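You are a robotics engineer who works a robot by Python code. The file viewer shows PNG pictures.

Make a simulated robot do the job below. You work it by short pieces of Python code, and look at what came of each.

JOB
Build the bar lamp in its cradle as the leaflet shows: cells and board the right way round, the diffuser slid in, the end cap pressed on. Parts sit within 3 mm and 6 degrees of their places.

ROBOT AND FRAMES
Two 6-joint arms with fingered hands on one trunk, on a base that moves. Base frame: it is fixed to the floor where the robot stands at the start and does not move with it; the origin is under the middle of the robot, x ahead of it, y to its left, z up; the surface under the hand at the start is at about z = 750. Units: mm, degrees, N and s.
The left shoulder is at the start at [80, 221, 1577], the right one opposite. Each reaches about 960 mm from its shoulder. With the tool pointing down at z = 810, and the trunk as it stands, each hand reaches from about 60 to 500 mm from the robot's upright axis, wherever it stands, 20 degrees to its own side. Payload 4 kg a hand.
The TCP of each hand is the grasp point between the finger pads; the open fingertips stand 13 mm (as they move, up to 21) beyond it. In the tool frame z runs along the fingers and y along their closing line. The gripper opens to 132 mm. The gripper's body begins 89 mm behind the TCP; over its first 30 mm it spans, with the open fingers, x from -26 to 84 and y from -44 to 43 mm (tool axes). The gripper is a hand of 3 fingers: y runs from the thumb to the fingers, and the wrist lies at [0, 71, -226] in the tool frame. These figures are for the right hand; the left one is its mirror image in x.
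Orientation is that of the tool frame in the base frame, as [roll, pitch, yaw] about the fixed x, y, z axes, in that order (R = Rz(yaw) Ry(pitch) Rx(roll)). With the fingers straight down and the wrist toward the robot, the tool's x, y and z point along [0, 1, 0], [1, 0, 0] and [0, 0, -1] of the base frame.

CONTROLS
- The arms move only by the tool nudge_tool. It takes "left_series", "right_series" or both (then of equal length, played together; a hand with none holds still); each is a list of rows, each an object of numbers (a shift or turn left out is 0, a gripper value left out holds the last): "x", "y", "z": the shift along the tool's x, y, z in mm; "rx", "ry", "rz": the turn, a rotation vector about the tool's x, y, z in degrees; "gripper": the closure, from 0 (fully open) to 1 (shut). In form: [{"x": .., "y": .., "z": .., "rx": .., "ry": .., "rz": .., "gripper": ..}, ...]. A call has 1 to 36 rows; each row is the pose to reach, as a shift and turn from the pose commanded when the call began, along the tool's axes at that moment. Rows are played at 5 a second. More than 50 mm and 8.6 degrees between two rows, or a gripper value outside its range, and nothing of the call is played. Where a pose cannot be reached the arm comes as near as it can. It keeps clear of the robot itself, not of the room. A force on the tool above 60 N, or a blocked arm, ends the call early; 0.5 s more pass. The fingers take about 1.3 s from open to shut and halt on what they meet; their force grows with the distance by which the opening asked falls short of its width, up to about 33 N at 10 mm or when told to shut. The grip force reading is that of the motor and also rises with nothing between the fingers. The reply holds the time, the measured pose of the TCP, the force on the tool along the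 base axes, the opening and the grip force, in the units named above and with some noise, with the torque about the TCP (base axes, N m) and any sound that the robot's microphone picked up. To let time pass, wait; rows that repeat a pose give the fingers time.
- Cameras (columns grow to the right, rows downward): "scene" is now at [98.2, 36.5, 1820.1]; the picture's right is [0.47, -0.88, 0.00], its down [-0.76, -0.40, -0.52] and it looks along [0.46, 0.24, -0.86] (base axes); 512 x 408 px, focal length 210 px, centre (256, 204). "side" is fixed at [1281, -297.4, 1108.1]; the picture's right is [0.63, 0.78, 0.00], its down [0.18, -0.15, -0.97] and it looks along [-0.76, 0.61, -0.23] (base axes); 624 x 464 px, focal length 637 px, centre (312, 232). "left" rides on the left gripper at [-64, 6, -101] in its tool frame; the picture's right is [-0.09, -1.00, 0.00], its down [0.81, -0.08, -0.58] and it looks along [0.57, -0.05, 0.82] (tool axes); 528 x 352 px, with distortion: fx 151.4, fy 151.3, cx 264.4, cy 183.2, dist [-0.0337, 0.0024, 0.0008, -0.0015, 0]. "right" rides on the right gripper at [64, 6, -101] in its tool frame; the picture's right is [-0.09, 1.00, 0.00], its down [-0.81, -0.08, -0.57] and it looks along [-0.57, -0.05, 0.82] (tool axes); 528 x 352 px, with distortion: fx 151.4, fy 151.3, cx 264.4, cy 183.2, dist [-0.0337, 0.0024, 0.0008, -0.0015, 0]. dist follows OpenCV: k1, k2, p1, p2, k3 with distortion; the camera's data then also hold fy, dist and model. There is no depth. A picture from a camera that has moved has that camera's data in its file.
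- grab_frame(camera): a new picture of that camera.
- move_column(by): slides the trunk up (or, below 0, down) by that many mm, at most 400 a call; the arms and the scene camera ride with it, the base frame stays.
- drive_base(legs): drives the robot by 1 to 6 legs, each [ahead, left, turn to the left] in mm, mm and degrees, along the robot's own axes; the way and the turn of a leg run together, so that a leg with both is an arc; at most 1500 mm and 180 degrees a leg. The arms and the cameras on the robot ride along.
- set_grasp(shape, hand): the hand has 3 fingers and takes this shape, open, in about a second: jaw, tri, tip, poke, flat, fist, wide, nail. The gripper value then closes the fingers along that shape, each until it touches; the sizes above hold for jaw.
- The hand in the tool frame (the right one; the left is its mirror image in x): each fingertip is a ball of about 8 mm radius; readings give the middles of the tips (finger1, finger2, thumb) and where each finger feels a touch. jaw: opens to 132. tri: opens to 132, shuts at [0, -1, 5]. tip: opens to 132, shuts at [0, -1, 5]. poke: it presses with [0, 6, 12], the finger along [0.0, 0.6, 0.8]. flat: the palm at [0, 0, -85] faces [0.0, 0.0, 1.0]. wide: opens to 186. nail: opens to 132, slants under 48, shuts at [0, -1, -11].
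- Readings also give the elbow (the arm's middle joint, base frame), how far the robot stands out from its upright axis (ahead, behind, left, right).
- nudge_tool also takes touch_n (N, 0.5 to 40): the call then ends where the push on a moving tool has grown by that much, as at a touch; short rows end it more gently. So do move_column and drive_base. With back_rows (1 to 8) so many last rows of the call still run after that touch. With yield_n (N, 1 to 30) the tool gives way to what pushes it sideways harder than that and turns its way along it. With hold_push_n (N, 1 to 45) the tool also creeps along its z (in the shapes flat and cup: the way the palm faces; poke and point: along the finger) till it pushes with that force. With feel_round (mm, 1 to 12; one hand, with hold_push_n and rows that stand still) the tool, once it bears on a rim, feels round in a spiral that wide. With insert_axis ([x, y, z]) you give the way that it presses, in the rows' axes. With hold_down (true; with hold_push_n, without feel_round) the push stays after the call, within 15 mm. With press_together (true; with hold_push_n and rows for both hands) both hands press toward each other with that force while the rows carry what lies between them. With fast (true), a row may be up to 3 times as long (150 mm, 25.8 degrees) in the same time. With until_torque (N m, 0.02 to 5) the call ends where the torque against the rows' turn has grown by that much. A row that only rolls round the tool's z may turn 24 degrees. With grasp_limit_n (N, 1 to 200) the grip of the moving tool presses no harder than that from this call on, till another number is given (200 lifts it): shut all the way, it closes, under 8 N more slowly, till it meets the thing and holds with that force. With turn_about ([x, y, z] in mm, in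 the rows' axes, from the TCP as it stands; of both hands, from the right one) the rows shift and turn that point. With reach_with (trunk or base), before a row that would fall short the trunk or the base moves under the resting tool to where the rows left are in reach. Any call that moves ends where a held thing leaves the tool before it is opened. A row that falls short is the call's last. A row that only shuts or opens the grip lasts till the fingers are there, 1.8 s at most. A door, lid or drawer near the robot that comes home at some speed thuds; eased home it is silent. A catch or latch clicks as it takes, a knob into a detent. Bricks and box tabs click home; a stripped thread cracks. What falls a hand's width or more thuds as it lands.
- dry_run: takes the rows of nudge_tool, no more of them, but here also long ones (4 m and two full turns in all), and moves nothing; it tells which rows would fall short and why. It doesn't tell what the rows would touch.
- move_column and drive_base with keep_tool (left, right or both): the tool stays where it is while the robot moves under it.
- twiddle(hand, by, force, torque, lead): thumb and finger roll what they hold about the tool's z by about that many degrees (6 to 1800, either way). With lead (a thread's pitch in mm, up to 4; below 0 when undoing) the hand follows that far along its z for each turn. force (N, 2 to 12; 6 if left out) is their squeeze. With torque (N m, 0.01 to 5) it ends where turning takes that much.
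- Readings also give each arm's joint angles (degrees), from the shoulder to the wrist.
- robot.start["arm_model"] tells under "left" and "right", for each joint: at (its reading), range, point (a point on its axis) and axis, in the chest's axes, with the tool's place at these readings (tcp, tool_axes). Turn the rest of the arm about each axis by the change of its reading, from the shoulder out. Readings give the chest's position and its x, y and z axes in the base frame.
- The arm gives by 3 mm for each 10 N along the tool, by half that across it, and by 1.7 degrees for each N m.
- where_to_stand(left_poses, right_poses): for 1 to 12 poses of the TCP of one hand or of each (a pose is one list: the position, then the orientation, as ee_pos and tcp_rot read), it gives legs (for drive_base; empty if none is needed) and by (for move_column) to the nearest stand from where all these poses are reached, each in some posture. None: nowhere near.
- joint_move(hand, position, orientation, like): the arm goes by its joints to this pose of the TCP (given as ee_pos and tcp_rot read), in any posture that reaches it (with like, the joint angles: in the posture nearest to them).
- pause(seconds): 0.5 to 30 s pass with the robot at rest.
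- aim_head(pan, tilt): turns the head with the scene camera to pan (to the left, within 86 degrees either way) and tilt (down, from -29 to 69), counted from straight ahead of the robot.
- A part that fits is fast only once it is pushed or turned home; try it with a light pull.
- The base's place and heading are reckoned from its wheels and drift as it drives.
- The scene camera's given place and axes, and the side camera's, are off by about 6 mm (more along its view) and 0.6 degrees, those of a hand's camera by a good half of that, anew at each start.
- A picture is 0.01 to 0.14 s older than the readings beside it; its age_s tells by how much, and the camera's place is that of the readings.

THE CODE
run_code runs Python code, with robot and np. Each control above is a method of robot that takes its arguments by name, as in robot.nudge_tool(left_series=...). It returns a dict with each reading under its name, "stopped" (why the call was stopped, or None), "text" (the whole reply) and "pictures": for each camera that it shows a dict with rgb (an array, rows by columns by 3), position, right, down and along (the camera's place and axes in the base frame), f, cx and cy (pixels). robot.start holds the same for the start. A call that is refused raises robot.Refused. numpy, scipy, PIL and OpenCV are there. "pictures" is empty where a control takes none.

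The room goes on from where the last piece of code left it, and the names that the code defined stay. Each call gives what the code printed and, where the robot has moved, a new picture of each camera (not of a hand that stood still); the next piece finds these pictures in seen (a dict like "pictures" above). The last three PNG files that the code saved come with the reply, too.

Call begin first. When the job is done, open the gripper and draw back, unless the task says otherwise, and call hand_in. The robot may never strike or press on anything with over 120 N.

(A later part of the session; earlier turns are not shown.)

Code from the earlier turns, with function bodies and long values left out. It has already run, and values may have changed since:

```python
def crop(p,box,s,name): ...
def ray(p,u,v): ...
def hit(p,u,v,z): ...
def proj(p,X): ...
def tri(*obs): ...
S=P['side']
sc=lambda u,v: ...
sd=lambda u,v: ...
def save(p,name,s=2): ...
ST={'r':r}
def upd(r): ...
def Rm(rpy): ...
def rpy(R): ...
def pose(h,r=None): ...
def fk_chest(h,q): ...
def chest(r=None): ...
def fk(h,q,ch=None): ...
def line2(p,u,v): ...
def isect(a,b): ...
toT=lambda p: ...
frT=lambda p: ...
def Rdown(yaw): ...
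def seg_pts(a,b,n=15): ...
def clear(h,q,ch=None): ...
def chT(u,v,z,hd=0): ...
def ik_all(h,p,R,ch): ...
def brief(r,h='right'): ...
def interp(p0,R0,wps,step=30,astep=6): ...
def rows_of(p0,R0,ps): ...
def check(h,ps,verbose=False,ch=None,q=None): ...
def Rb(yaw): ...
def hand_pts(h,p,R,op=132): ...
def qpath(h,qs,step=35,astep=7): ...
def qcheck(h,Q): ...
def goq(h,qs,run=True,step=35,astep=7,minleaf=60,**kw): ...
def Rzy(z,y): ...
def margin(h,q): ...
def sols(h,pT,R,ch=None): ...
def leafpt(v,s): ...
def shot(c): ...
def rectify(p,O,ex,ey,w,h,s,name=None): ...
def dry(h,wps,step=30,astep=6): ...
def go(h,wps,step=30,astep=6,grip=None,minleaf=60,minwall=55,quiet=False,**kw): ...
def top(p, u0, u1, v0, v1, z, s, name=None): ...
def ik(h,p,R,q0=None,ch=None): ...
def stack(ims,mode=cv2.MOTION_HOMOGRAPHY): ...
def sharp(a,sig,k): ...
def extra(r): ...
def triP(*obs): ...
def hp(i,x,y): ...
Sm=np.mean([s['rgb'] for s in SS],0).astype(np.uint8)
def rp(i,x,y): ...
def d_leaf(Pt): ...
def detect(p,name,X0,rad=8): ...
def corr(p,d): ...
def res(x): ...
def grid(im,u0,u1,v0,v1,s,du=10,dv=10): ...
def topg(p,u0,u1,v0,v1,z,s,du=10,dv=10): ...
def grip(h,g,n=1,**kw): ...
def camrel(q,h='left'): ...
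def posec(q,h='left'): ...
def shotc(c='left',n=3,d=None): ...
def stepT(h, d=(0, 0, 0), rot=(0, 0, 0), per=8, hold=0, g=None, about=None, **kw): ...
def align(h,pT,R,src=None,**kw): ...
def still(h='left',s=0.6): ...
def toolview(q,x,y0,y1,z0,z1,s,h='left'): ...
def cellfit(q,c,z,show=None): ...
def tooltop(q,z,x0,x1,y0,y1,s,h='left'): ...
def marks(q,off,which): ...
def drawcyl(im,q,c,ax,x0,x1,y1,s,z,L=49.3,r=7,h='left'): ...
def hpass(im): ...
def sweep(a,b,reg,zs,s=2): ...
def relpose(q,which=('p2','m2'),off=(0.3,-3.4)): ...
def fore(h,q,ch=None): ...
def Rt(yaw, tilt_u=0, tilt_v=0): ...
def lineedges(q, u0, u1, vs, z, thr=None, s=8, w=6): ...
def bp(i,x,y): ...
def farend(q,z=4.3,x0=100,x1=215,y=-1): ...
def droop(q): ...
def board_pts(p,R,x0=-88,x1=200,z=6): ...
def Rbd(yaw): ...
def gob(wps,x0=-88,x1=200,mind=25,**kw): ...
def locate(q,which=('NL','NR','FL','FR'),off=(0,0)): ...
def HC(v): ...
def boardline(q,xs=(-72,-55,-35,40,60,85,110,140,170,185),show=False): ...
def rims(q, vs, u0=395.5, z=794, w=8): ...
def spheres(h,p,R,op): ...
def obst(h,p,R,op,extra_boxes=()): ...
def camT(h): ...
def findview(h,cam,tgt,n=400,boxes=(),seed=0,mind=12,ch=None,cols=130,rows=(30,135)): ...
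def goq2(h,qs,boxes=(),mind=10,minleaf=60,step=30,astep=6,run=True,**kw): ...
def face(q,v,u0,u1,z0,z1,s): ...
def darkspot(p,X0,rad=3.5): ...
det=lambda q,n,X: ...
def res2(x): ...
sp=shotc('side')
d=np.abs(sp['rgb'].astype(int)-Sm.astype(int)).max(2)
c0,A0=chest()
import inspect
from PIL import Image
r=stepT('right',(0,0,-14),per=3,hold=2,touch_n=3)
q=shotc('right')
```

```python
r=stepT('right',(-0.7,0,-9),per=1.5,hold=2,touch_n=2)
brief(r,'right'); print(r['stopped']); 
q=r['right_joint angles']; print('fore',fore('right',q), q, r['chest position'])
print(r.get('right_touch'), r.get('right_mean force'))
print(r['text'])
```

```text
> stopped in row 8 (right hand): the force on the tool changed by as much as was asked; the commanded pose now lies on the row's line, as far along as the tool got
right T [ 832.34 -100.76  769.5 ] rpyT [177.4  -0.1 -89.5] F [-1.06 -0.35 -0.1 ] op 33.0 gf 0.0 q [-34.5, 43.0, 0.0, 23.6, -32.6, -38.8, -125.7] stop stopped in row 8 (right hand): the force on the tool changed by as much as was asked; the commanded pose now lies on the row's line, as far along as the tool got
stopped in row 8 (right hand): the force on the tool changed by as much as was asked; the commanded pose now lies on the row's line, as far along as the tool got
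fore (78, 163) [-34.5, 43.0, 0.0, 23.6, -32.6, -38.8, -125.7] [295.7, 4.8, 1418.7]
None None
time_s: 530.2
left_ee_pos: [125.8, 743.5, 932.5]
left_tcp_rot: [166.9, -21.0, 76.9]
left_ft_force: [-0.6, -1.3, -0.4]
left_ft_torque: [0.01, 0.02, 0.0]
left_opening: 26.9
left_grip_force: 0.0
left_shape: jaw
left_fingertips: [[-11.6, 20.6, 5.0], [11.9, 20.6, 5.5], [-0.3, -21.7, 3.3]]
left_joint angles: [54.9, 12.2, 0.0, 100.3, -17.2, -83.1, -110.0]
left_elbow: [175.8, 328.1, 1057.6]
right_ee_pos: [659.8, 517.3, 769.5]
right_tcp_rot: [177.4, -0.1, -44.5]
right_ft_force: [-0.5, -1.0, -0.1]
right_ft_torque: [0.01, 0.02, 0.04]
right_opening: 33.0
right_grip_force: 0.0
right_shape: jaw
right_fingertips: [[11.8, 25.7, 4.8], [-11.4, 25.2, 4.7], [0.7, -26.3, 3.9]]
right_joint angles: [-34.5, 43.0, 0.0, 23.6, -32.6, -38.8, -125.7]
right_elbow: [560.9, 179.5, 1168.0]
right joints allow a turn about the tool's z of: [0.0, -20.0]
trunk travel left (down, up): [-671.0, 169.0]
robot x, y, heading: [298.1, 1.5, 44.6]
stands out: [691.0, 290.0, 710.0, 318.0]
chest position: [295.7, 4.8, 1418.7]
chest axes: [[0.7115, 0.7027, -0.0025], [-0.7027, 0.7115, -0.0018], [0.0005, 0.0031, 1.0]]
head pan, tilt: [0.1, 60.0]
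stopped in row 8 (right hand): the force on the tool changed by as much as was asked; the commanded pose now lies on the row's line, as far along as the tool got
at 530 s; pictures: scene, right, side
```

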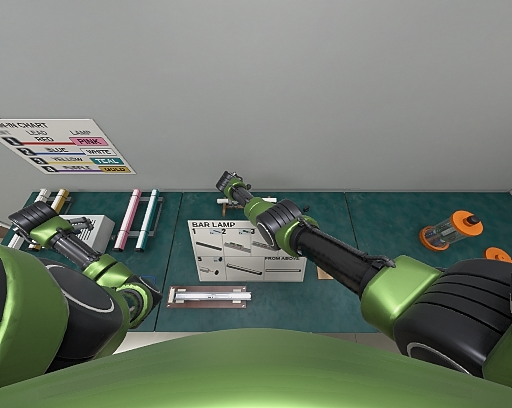

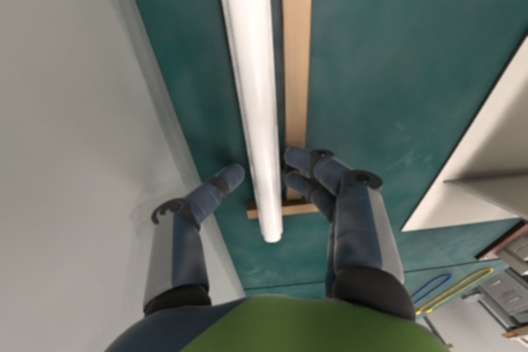

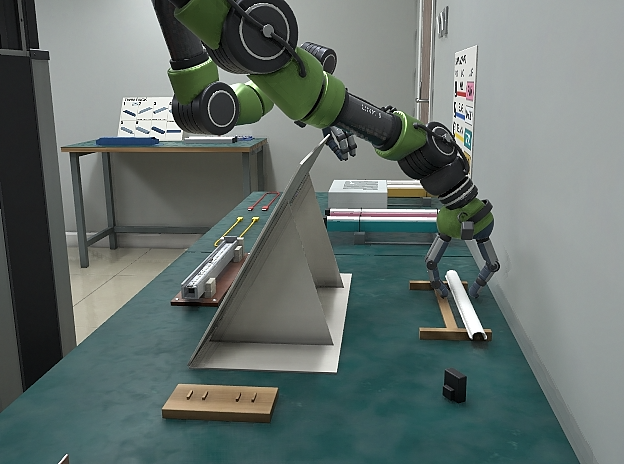

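```python
r=robot.nudge_tool(right_series=[{'gripper':0.78},{'gripper':1.0}],grasp_limit_n=6); upd(r)
brief(r,'right'); print(r['stopped'])
r=robot.pause(seconds=0.8); upd(r)
print('\n'.join(l for l in r['text'].split('\n') if l.startswith('right')))
q=shotc('right')
Image.fromarray(q['rgb']).resize((1056,704),Image.LANCZOS).save('r.png')
```

```text
right T [ 831.35 -102.32  768.  ] rpyT [177.4  -0.1 -89.5] F [-1.34 -0.07  0.4 ] op 15.9 gf 0.1 q [-34.5, 43.3, 0.0, 22.8, -32.8, -38.3, -125.3] stop None
None
right_ee_pos: [660.2, 515.5, 767.9]
right_tcp_rot: [177.4, -0.1, -44.5]
right_ft_force: [0.6, 0.6, 0.5]
right_mean force: [-0.13, 0.01, 0.05]
right_ft_torque: [0.02, 0.04, 0.0]
right_opening: 0.1
right_grip_force: 6.2
right_shape: jaw
right_fingertips: [[11.8, 6.9, 5.0], [-10.8, 5.8, 5.6], [-0.7, -6.1, 4.2]]
right_joint angles: [-34.5, 43.3, 0.0, 22.8, -32.8, -38.3, -125.3]
right_elbow: [561.6, 179.2, 1173.4]
at 533 s; pictures: scene, right, side, r.png
```

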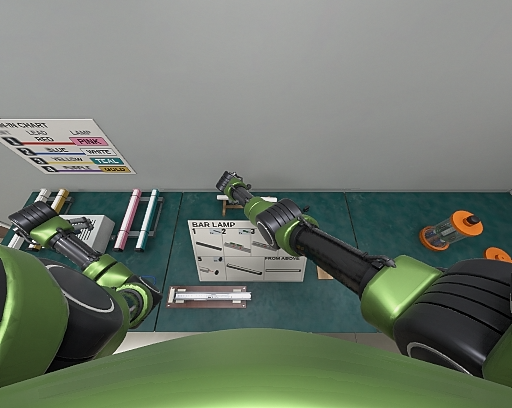

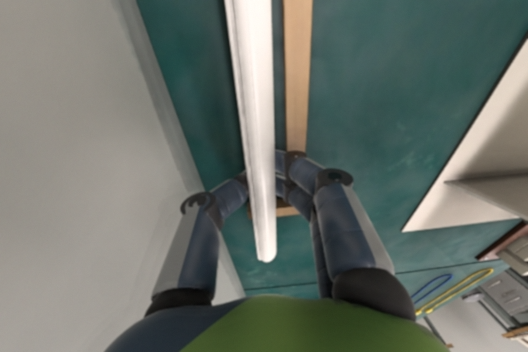

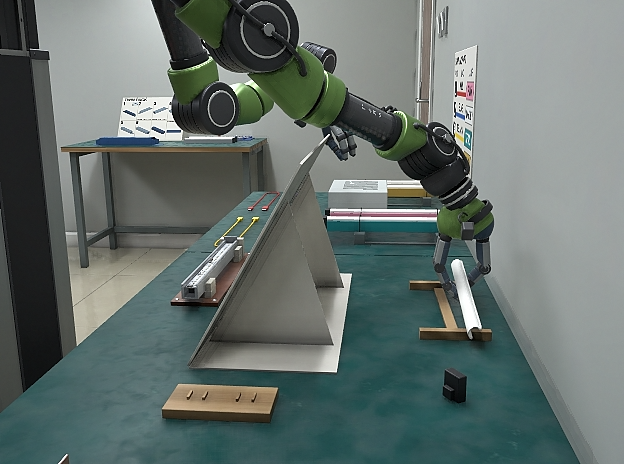

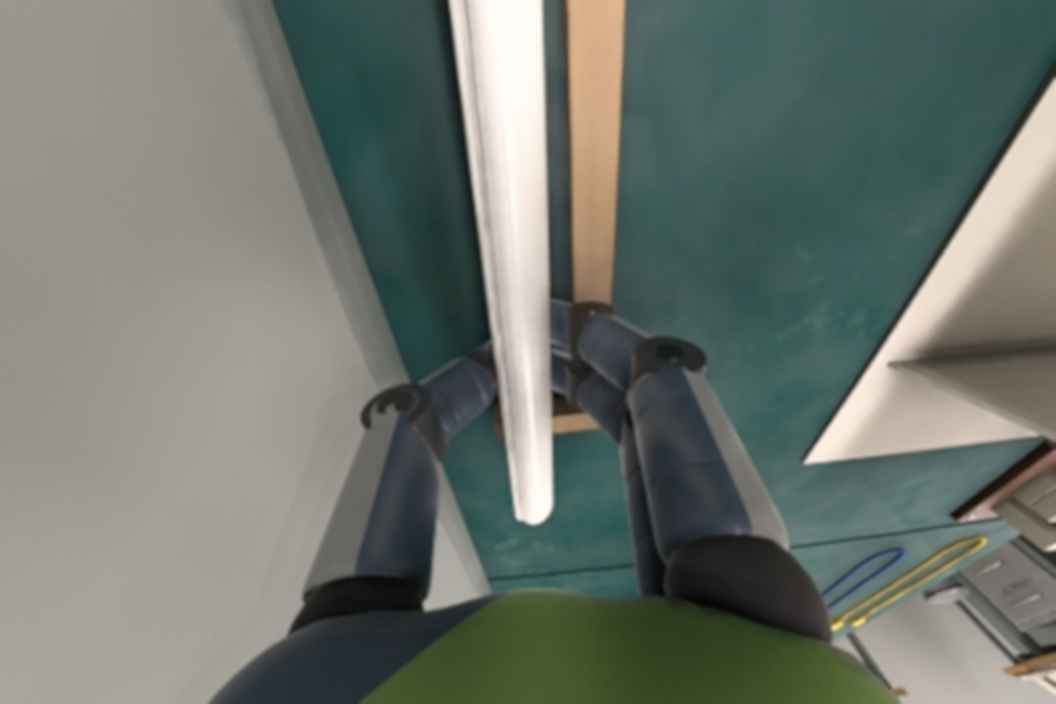

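```python
s=shot('side')
im=Image.fromarray(s['rgb']).crop((400,215,520,355)).resize((960,1120),Image.LANCZOS); im.save('s.png')
im=Image.fromarray(q['rgb']).crop((190,0,350,290)).resize((640,1160),Image.LANCZOS); im.save('r.png')
```

```text
at 533 s; pictures: s.png, r.png
```

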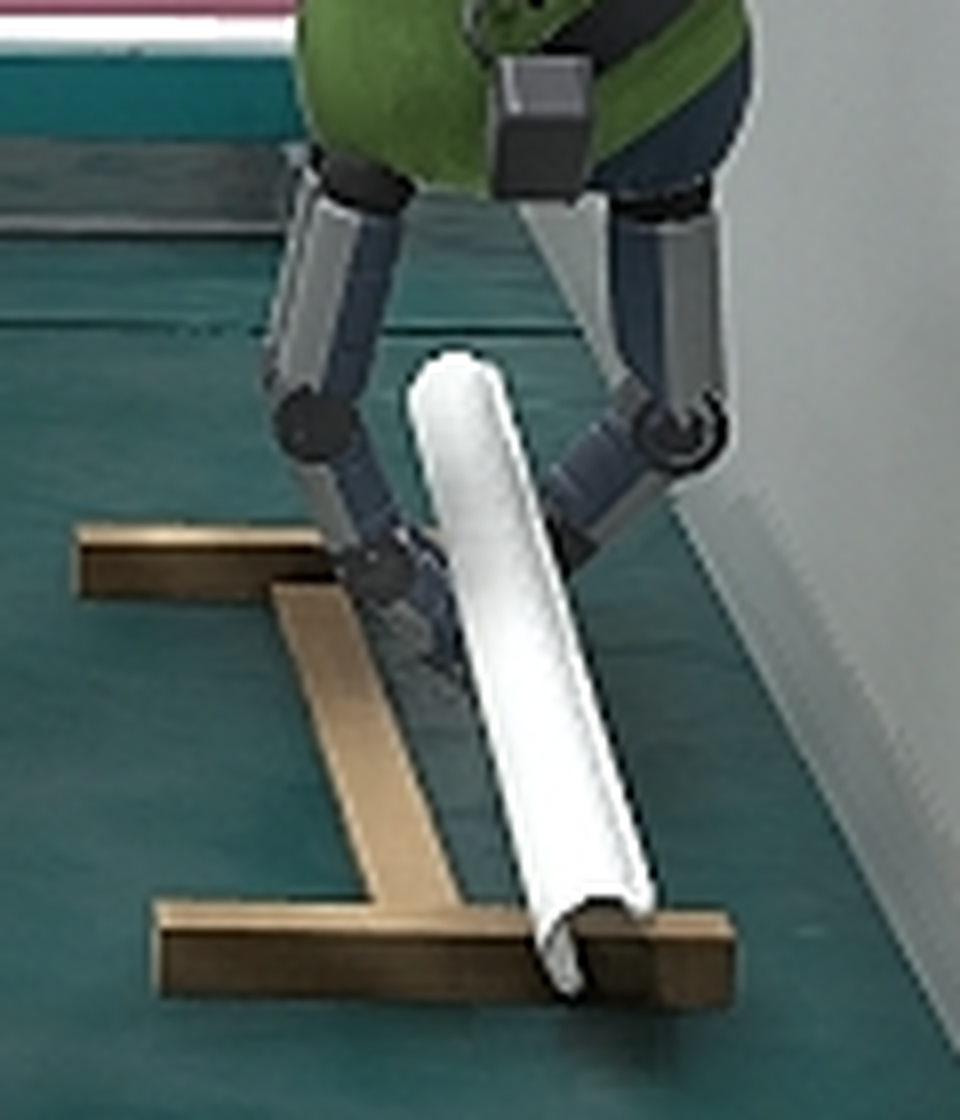

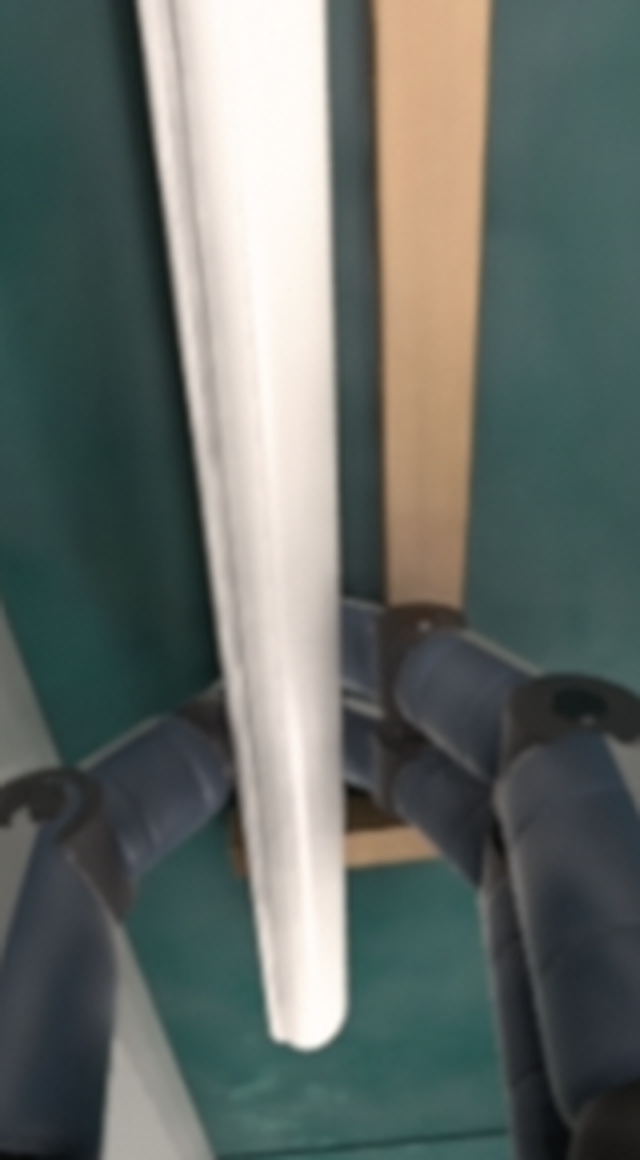

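```python
rows=[{'gripper':g} for g in [0.97,0.94,0.91,0.88,0.85,0.82,0.79,0.76,0.73]]
r=robot.nudge_tool(right_series=rows); upd(r)
brief(r,'right'); print(r['stopped'])
r=robot.pause(seconds=0.8); upd(r)
print('\n'.join(l for l in r['text'].split('\n') if l.startswith('right') or 'sound' in l))
q=shotc('right'); s=shot('side')
im=Image.fromarray(s['rgb']).crop((400,215,520,355)).resize((960,1120),Image.LANCZOS); im.save('s.png')
im=Image.fromarray(q['rgb']).crop((190,0,350,290)).resize((640,1160),Image.LANCZOS); im.save('r.png')
```

```text
right T [ 831.35 -102.32  768.1 ] rpyT [177.4  -0.1 -89.5] F [0.99 0.   0.  ] op 34.9 gf 0.1 q [-34.4, 43.3, 0.0, 22.8, -32.8, -38.4, -125.4] stop None
None
right_ee_pos: [660.2, 515.6, 768.1]
right_tcp_rot: [177.4, -0.1, -44.5]
right_ft_force: [-0.5, 0.2, 0.2]
right_mean force: [-0.39, 0.34, 0.23]
right_ft_torque: [0.0, -0.02, -0.02]
right_opening: 34.9
right_grip_force: 0.0
right_shape: jaw
right_fingertips: [[12.2, 27.1, 5.6], [-11.6, 26.6, 5.0], [0.4, -25.8, 4.1]]
right_joint angles: [-34.4, 43.3, 0.0, 22.8, -32.8, -38.4, -125.4]
right_elbow: [561.6, 179.2, 1173.4]
at 538 s; pictures: scene, right, side, s.png, r.png
```

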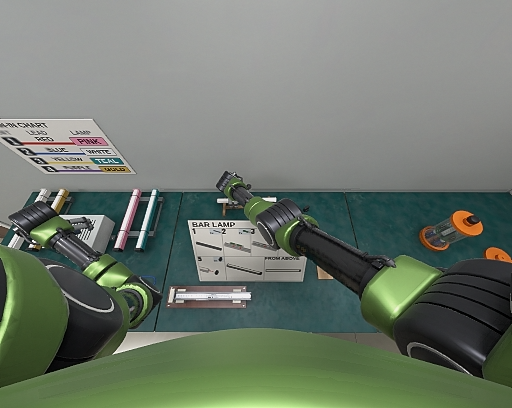

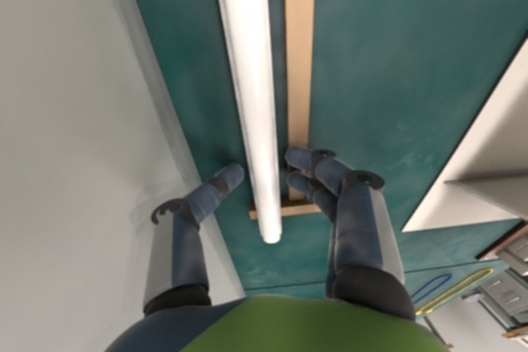

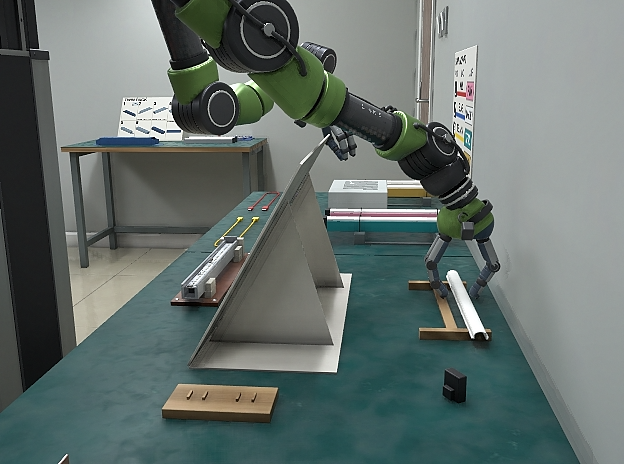

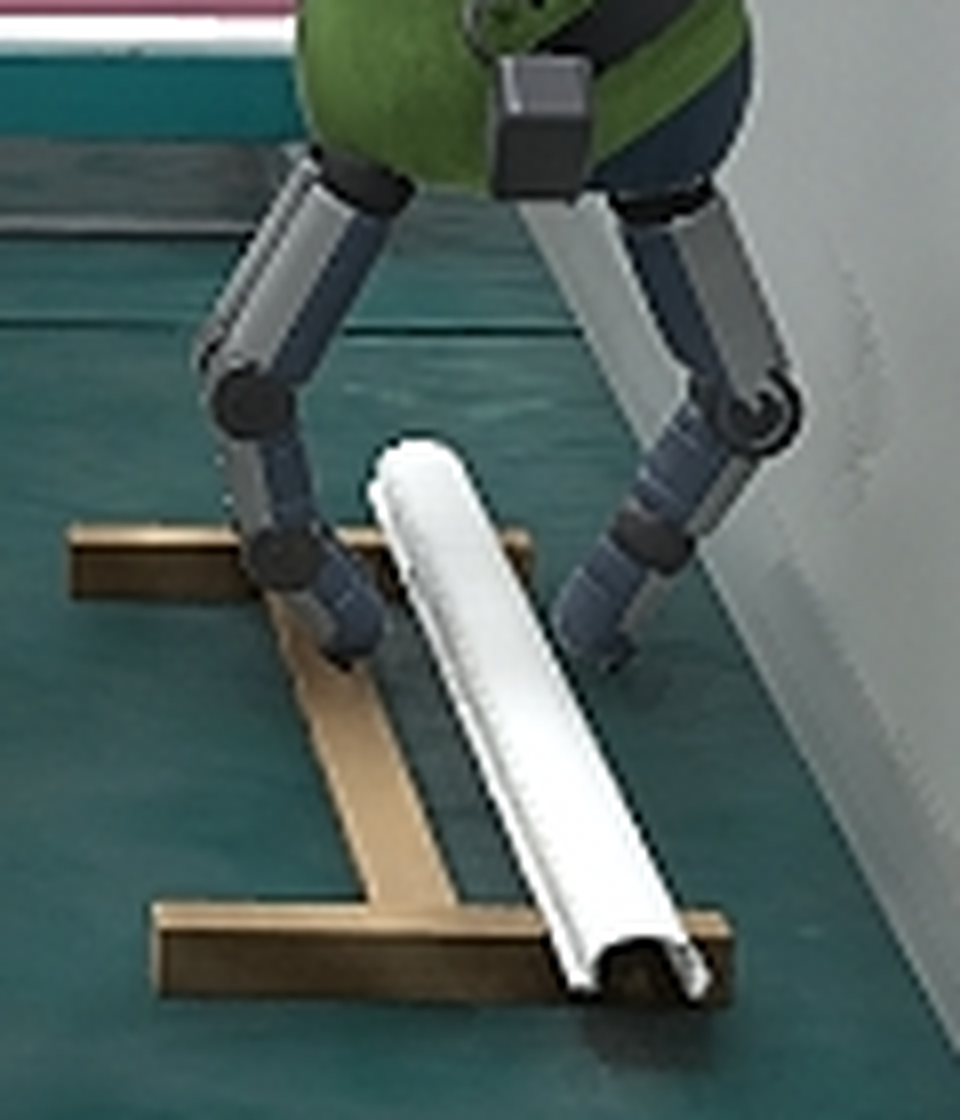

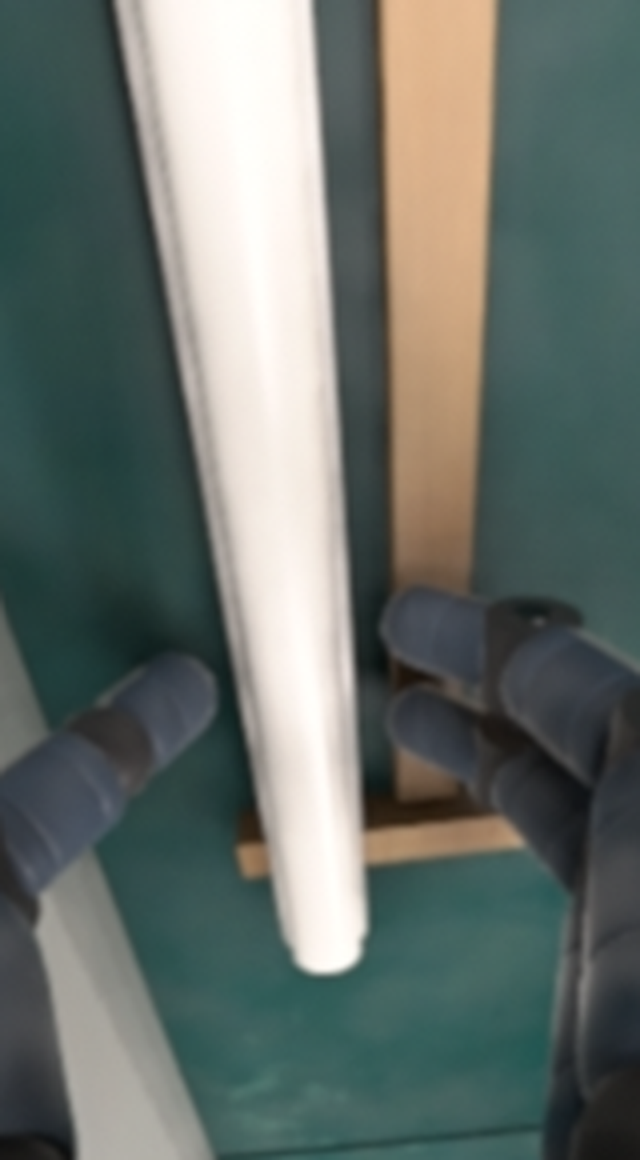

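```python
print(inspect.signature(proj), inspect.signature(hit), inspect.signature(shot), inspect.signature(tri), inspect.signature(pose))
print(type(S), S.keys() if hasattr(S,'keys') else S)
ims=[robot.grab_frame(camera='side') for i in range(6)]
sp=ims[0]['pictures']['side'] if 'pictures' in ims[0] else ims[0]
avg=np.mean([ (i['pictures']['side'] if 'pictures' in i else i)['rgb'].astype(float) for i in ims],0)
import cv2
x0,y0,x1,y1=415,255,505,350; k=12
c=cv2.resize(avg[y0:y1,x0:x1],None,fx=k,fy=k,interpolation=cv2.INTER_CUBIC)
c=(np.clip(c/255,0,1)**0.8*255).astype(np.uint8).copy()
p,R=pose('right')
print(p,R)
for t in ST['r']['right_fingertips']:
    P=p+R@np.array(t); 
    uv=proj(sp,P); print(toT(P),uv)
```

```text
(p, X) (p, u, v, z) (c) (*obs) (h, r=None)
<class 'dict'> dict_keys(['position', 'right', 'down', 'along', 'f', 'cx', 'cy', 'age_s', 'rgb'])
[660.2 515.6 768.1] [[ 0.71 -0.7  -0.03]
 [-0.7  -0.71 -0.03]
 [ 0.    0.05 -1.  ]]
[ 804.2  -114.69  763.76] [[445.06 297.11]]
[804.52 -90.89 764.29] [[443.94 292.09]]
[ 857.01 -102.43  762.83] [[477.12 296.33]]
at 538 s; pictures: none, as the robot has not moved
```

```python
def ov(cam,avg,box,k,pts=(),circ=(),lines=(),gam=0.8,name='o.png'):
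    x0,y0,x1,y1=box
    c=cv2.resize(avg[y0:y1,x0:x1].astype(np.float32),None,fx=k,fy=k,interpolation=cv2.INTER_CUBIC)
    c=(np.clip(c/255,0,1)**gam*255).astype(np.uint8).copy()
    f=lambda uv:(int(round((uv[0]-x0+0.5)*k)),int(round((uv[1]-y0+0.5)*k)))
    for P in pts:
        cv2.drawMarker(c,f(proj(cam,P)[0]),(255,0,0),cv2.MARKER_CROSS,12,1)
    for P,rad in circ:
        d=np.dot(np.array(P)-np.array(cam['position']),cam['along'])
        cv2.circle(c,f(proj(cam,P)[0]),int(rad*cam['f']/d*k),(255,255,0),1)
    for A,B in lines:
        pp=[f(proj(cam,np.array(A)*(1-t)+np.array(B)*t)[0]) for t in np.linspace(0,1,12)]
        for a,b in zip(pp[:-1],pp[1:]): cv2.line(c,a,b,(255,0,255),1)
    for x in range((x0//10+1)*10,x1,10):
        cv2.putText(c,str(x),(f((x,0))[0]-12,14),0,0.4,(255,255,0),1); cv2.line(c,(f((x,0))[0],16),(f((x,0))[0],24),(255,255,0),1)
    for y in range((y0//10+1)*10,y1,10):
        cv2.putText(c,str(y),(0,f((0,y))[1]+4),0,0.4,(255,255,0),1); cv2.line(c,(26,f((0,y))[1]),(34,f((0,y))[1]),(255,255,0),1)
    Image.fromarray(c).save(name)
balls=[p+R@np.array(t) for t in ST['r']['right_fingertips']]
ov(sp,avg,(415,255,505,350),12,pts=balls,circ=[(b,8) for b in balls])
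print(sp['position'],S['position'],sp['along'],S['along'])
```

```text
[1281.  -297.4 1108.1] [1281.  -297.4 1108.1] [-0.76  0.61 -0.23] [-0.76  0.61 -0.23]
at 538 s; pictures: o.png
```

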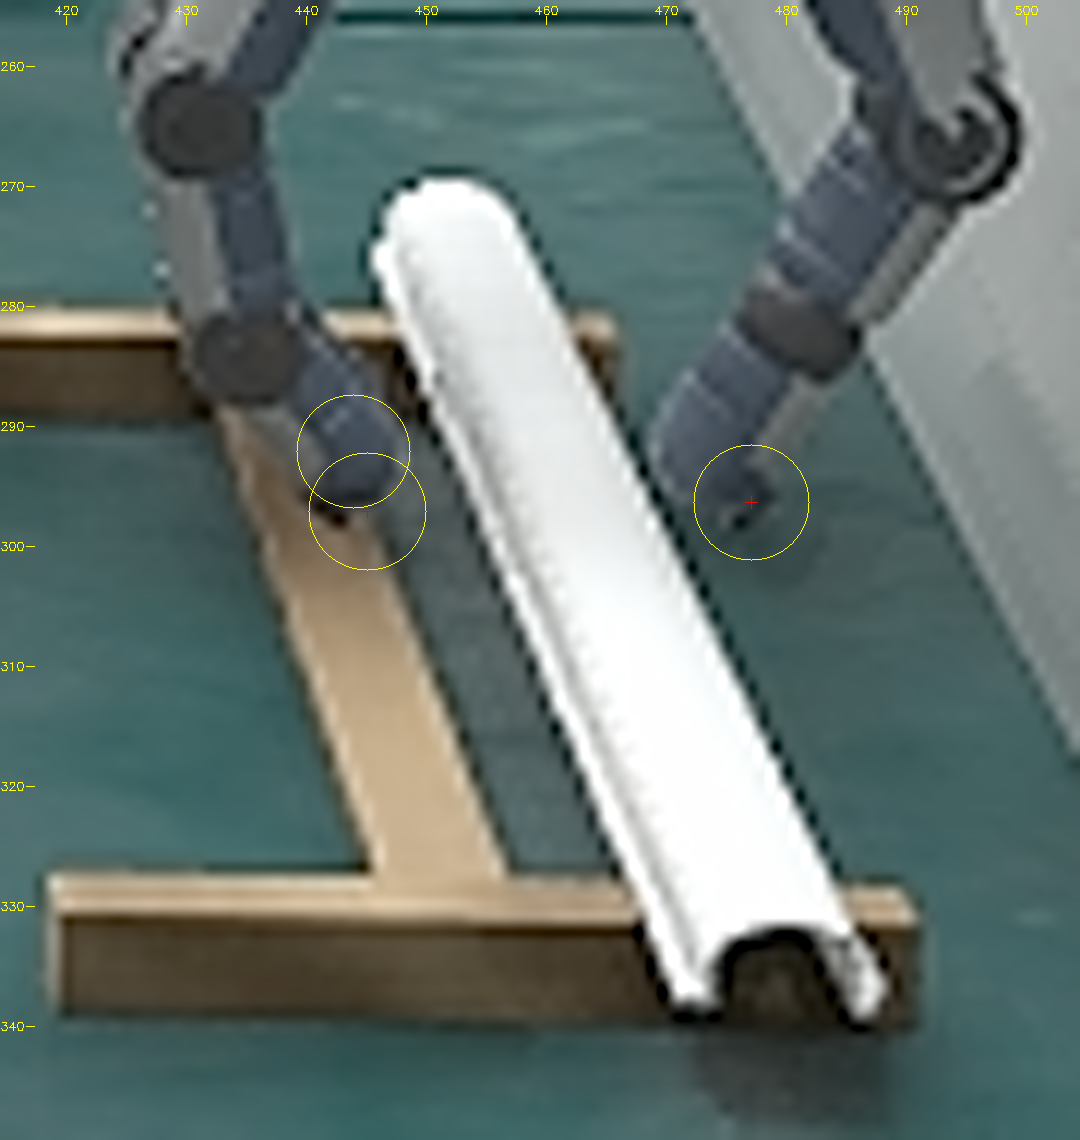

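```python
r=stepT('right',(0.7,0,3.5),per=2,hold=2)
brief(r,'right')
r=robot.nudge_tool(right_series=[{'gripper':1.0}],grasp_limit_n=3); upd(r)
brief(r,'right'); print(r['stopped'])
print('\n'.join(l for l in r['text'].split('\n') if l.startswith('right') or 'sound' in l))
r=robot.pause(seconds=0.5); upd(r)
print('\n'.join(l for l in r['text'].split('\n') if l.startswith('right') or 'sound' in l))
def sideavg(n=4):
    ims=[robot.grab_frame(camera='side') for i in range(n)]
    ps=[(i['pictures']['side'] if 'pictures' in i else i) for i in ims]
    return ps[0],np.mean([x['rgb'].astype(float) for x in ps],0)
sp,avg=sideavg()
ov(sp,avg,(415,255,505,350),10)
```

```text
> left_mean force: [0.29, 0.06, 0.02]
  > right_mean force: [-0.19, -0.14, 0.33]
right T [ 832.12 -101.82  771.7 ] rpyT [177.4  -0.1 -89.5] F [-1.06 -0.07 -0.2 ] op 34.9 gf 0.1 q [-34.4, 42.1, 0.0, 25.9, -31.6, -39.9, -127.0] stop None
right T [ 832.41 -101.68  772.  ] rpyT [177.4  -0.1 -89.5] F [ 0.   -0.42  0.6 ] op 19.0 gf 2.6 q [-34.4, 42.1, 0.0, 25.9, -31.6, -39.9, -127.0] stop None
None
right_ee_pos: [660.5, 516.7, 772.0]
right_tcp_rot: [177.4, -0.1, -44.5]
right_ft_force: [0.3, -0.3, 0.6]
right_mean force: [0.06, -0.17, 0.21]
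right_ft_torque: [0.01, 0.02, -0.01]
right_opening: 19.0
right_grip_force: 2.6
right_shape: jaw
right_fingertips: [[12.2, 18.9, 5.6], [-12.6, 20.1, 5.4], [-0.5, -17.1, 4.7]]
right_touch: [[10.5, 13.2, 6.6], [-12.4, 12.9, 7.5], [-0.5, -9.8, 5.6]]
right_joint angles: [-34.4, 42.1, 0.0, 25.9, -31.6, -39.9, -127.0]
right_elbow: [561.5, 172.6, 1166.4]
right joints allow a turn about the tool's z of: [0.0, -20.0]
right_ee_pos: [660.4, 516.7, 771.9]
right_tcp_rot: [177.4, -0.1, -44.5]
right_ft_force: [0.3, 1.0, 0.4]
right_mean force: [0.05, 0.29, 0.09]
right_ft_torque: [-0.01, -0.01, 0.01]
right_opening: 19.3
right_grip_force: 3.7
right_shape: jaw
right_fingertips: [[12.2, 18.9, 5.6], [-12.6, 20.1, 5.4], [-0.5, -17.1, 4.7]]
right_touch: [[10.9, 12.8, 6.5], [-11.8, 13.3, 6.5], [-0.3, -9.9, 5.5]]
right_joint angles: [-34.4, 42.1, 0.0, 25.9, -31.6, -39.9, -127.0]
right_elbow: [561.5, 172.6, 1166.4]
at 541 s; pictures: scene, right, side, o.png
```

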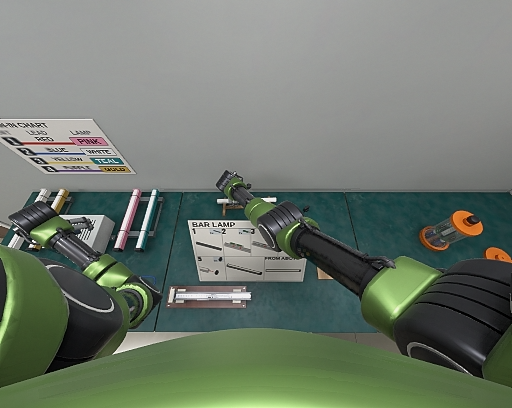

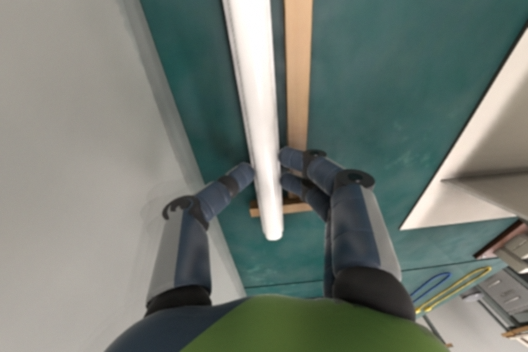

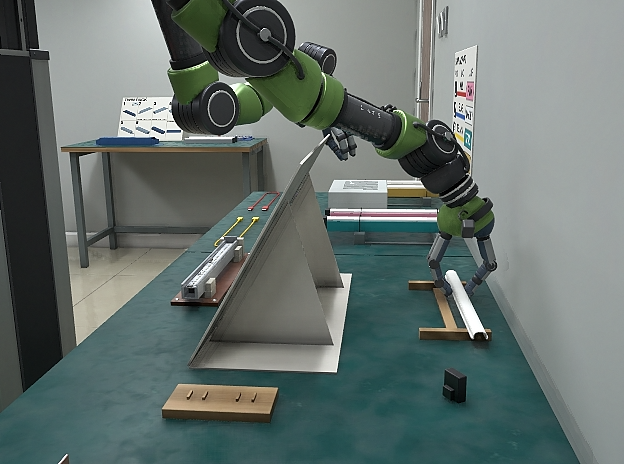

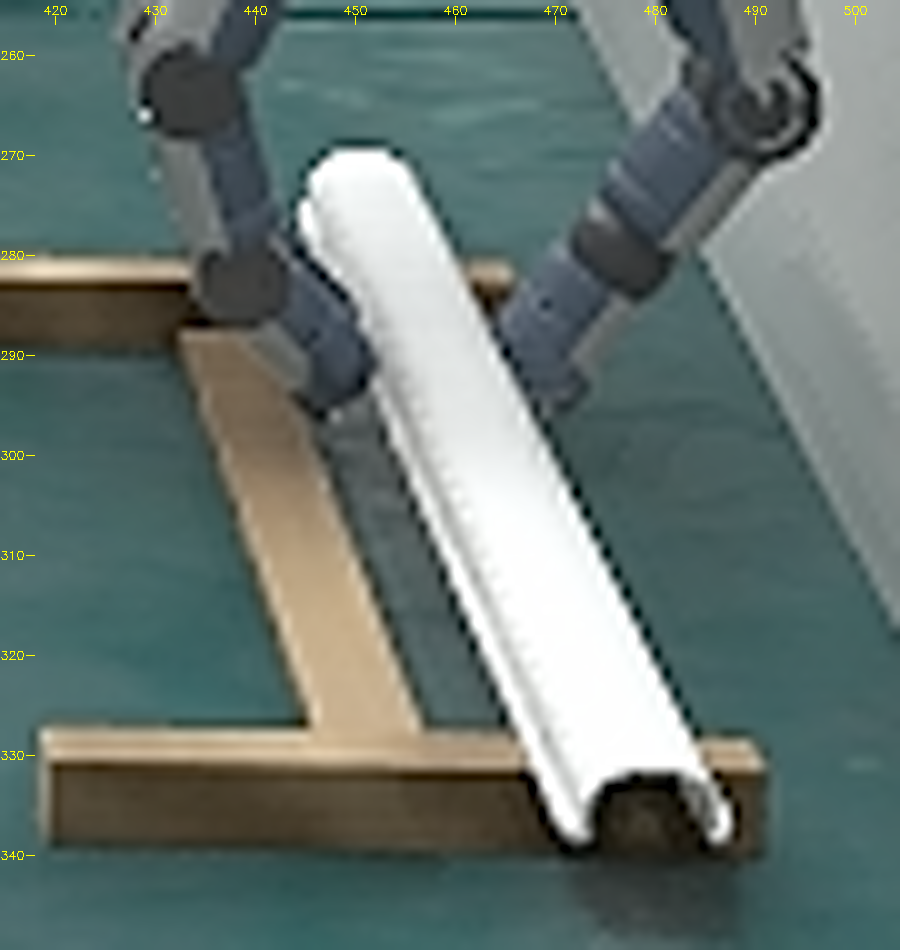

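```python
def rt(r,h='right'):
    print('  T',np.round(toT(r[h+'_ee_pos']),1),'rot',r[h+'_tcp_rot'],'op',r[h+'_opening'],'gf',r[h+'_grip_force'],'F',r.get(h+'_mean force',r[h+'_ft_force']))
    print('  tips',r[h+'_fingertips'],'touch',r.get(h+'_touch'),'| stop',r['stopped'])
    for l in r['text'].split('\n'):
        if 'sound' in l or 'heard' in l or 'click' in l or 'thud' in l: print('  ',l)
r=robot.nudge_tool(right_series=[{'gripper':0.79}]); upd(r); rt(r)
r=stepT('right',(-0.3,0,-1.3),per=1,hold=2); rt(r)
r=robot.nudge_tool(right_series=[{'gripper':1.0}],grasp_limit_n=3); upd(r); rt(r)
for i in range(2):
    r=robot.pause(seconds=0.5); upd(r); rt(r)
sp,avg=sideavg()
ov(sp,avg,(415,255,505,350),10)
```

```text
T [ 832.3 -101.7  771.8] rot [177.4, -0.1, -44.5] op 26.3 gf 0.1 F [-0.26, 0.2, 0.02]
  tips [[11.7, 21.5, 5.4], [-11.6, 22.1, 5.1], [0.4, -24.2, 5.1]] touch None | stop None
  > left_mean force: [-0.41, 0.08, -0.17]
  > right_mean force: [0.66, -0.05, -0.21]
  T [ 832.2 -100.3  771.2] rot [177.4, -0.2, -44.4] op 26.5 gf 0.0 F [0.66, -0.05, -0.21]
  tips [[11.7, 21.5, 5.4], [-11.6, 22.1, 5.1], [0.4, -24.2, 5.1]] touch None | stop None
  T [ 832.1 -100.4  771. ] rot [177.2, -0.1, -44.6] op 18.5 gf 2.9 F [0.22, -0.03, 0.34]
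  tips [[12.5, 18.0, 5.8], [-11.7, 17.7, 5.4], [0.4, -18.0, 3.7]] touch [[10.7, 11.7, 5.5], [-12.5, 12.1, 4.7], [0.3, -11.6, 5.1]] | stop None
  T [ 832.1 -100.4  771.1] rot [177.2, -0.1, -44.6] op 18.1 gf 3.4 F [0.36, 0.16, 0.24]
  tips [[12.5, 18.0, 5.8], [-11.7, 17.7, 5.4], [0.4, -18.0, 3.7]] touch [[11.3, 12.1, 5.7], [-12.0, 11.9, 4.6], [0.1, -11.3, 4.8]] | stop None
  T [ 832.1 -100.4  771.1] rot [177.2, -0.1, -44.6] op 18.1 gf 2.7 F [-0.24, -0.34, 0.04]
  tips [[12.5, 18.0, 5.8], [-11.7, 17.7, 5.4], [0.4, -18.0, 3.7]] touch [[11.6, 11.8, 5.5], [-12.0, 12.2, 5.0], [-0.2, -9.9, 5.1]] | stop None
at 545 s; pictures: scene, side, o.png
```

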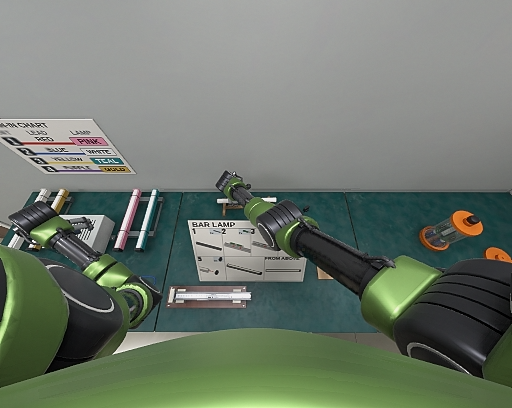

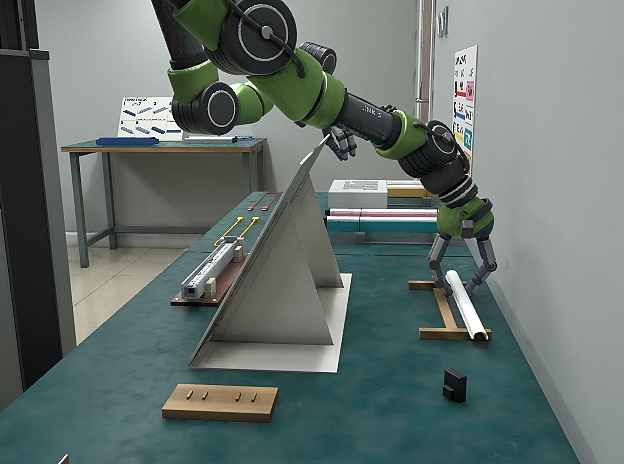

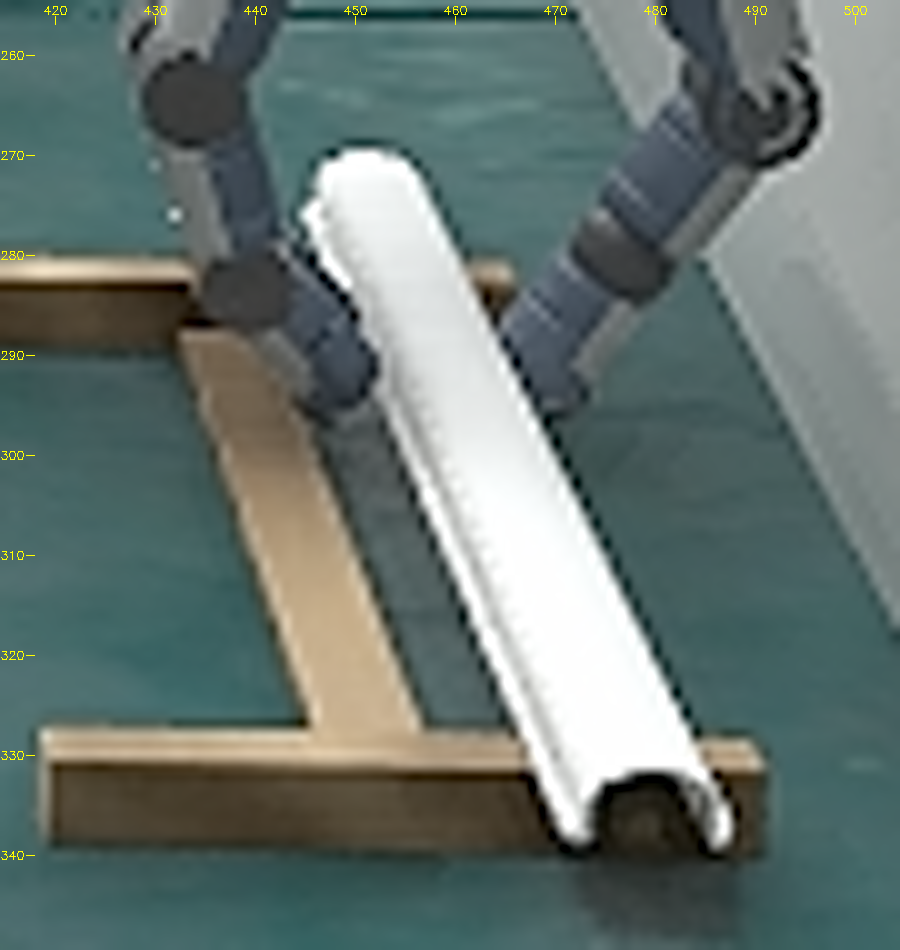

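```python
REF_R=shotc('right',n=5); REF_pose=pose('right')
r=robot.nudge_tool(right_series=[{'gripper':1.0},{'gripper':1.0}],grasp_limit_n=6); upd(r); rt(r)
r=stepT('right',(0,0,15),per=3,hold=3); rt(r)
sp,avg=sideavg()
ov(sp,avg,(415,235,505,350),8)
q=shotc('right',n=3)
a=np.hstack([REF_R['rgb'][:290,190:350],q['rgb'][:290,190:350]])
Image.fromarray(a).resize((1280,1160),Image.LANCZOS).save('r.png')
```

```text
T [ 832.1 -100.4  771.1] rot [177.2, -0.1, -44.6] op 19.1 gf 5.7 F [0.2, 0.15, -0.05]
  tips [[12.5, 18.0, 5.8], [-11.7, 17.7, 5.4], [0.4, -18.0, 3.7]] touch [[11.2, 12.0, 4.8], [-11.8, 12.3, 5.3], [0.4, -11.4, 4.4]] | stop None
  > left_mean force: [-0.29, -0.19, -0.8]
  > right_mean force: [-0.72, 0.06, -0.93]
  > stopped in row 7 (right hand): the held thing left the tool; the commanded pose is now the measured one
  T [ 831.3 -100.6  785.5] rot [177.2, -0.1, -44.6] op 4.8 gf 0.0 F [-0.72, 0.06, -0.93]
  tips [[12.2, 10.1, 6.2], [-12.1, 12.2, 4.8], [-0.1, -12.7, 3.5]] touch None | stop stopped in row 7 (right hand): the held thing left the tool; the commanded pose is now the measured one
at 549 s; pictures: scene, right, side, o.png, r.png
```

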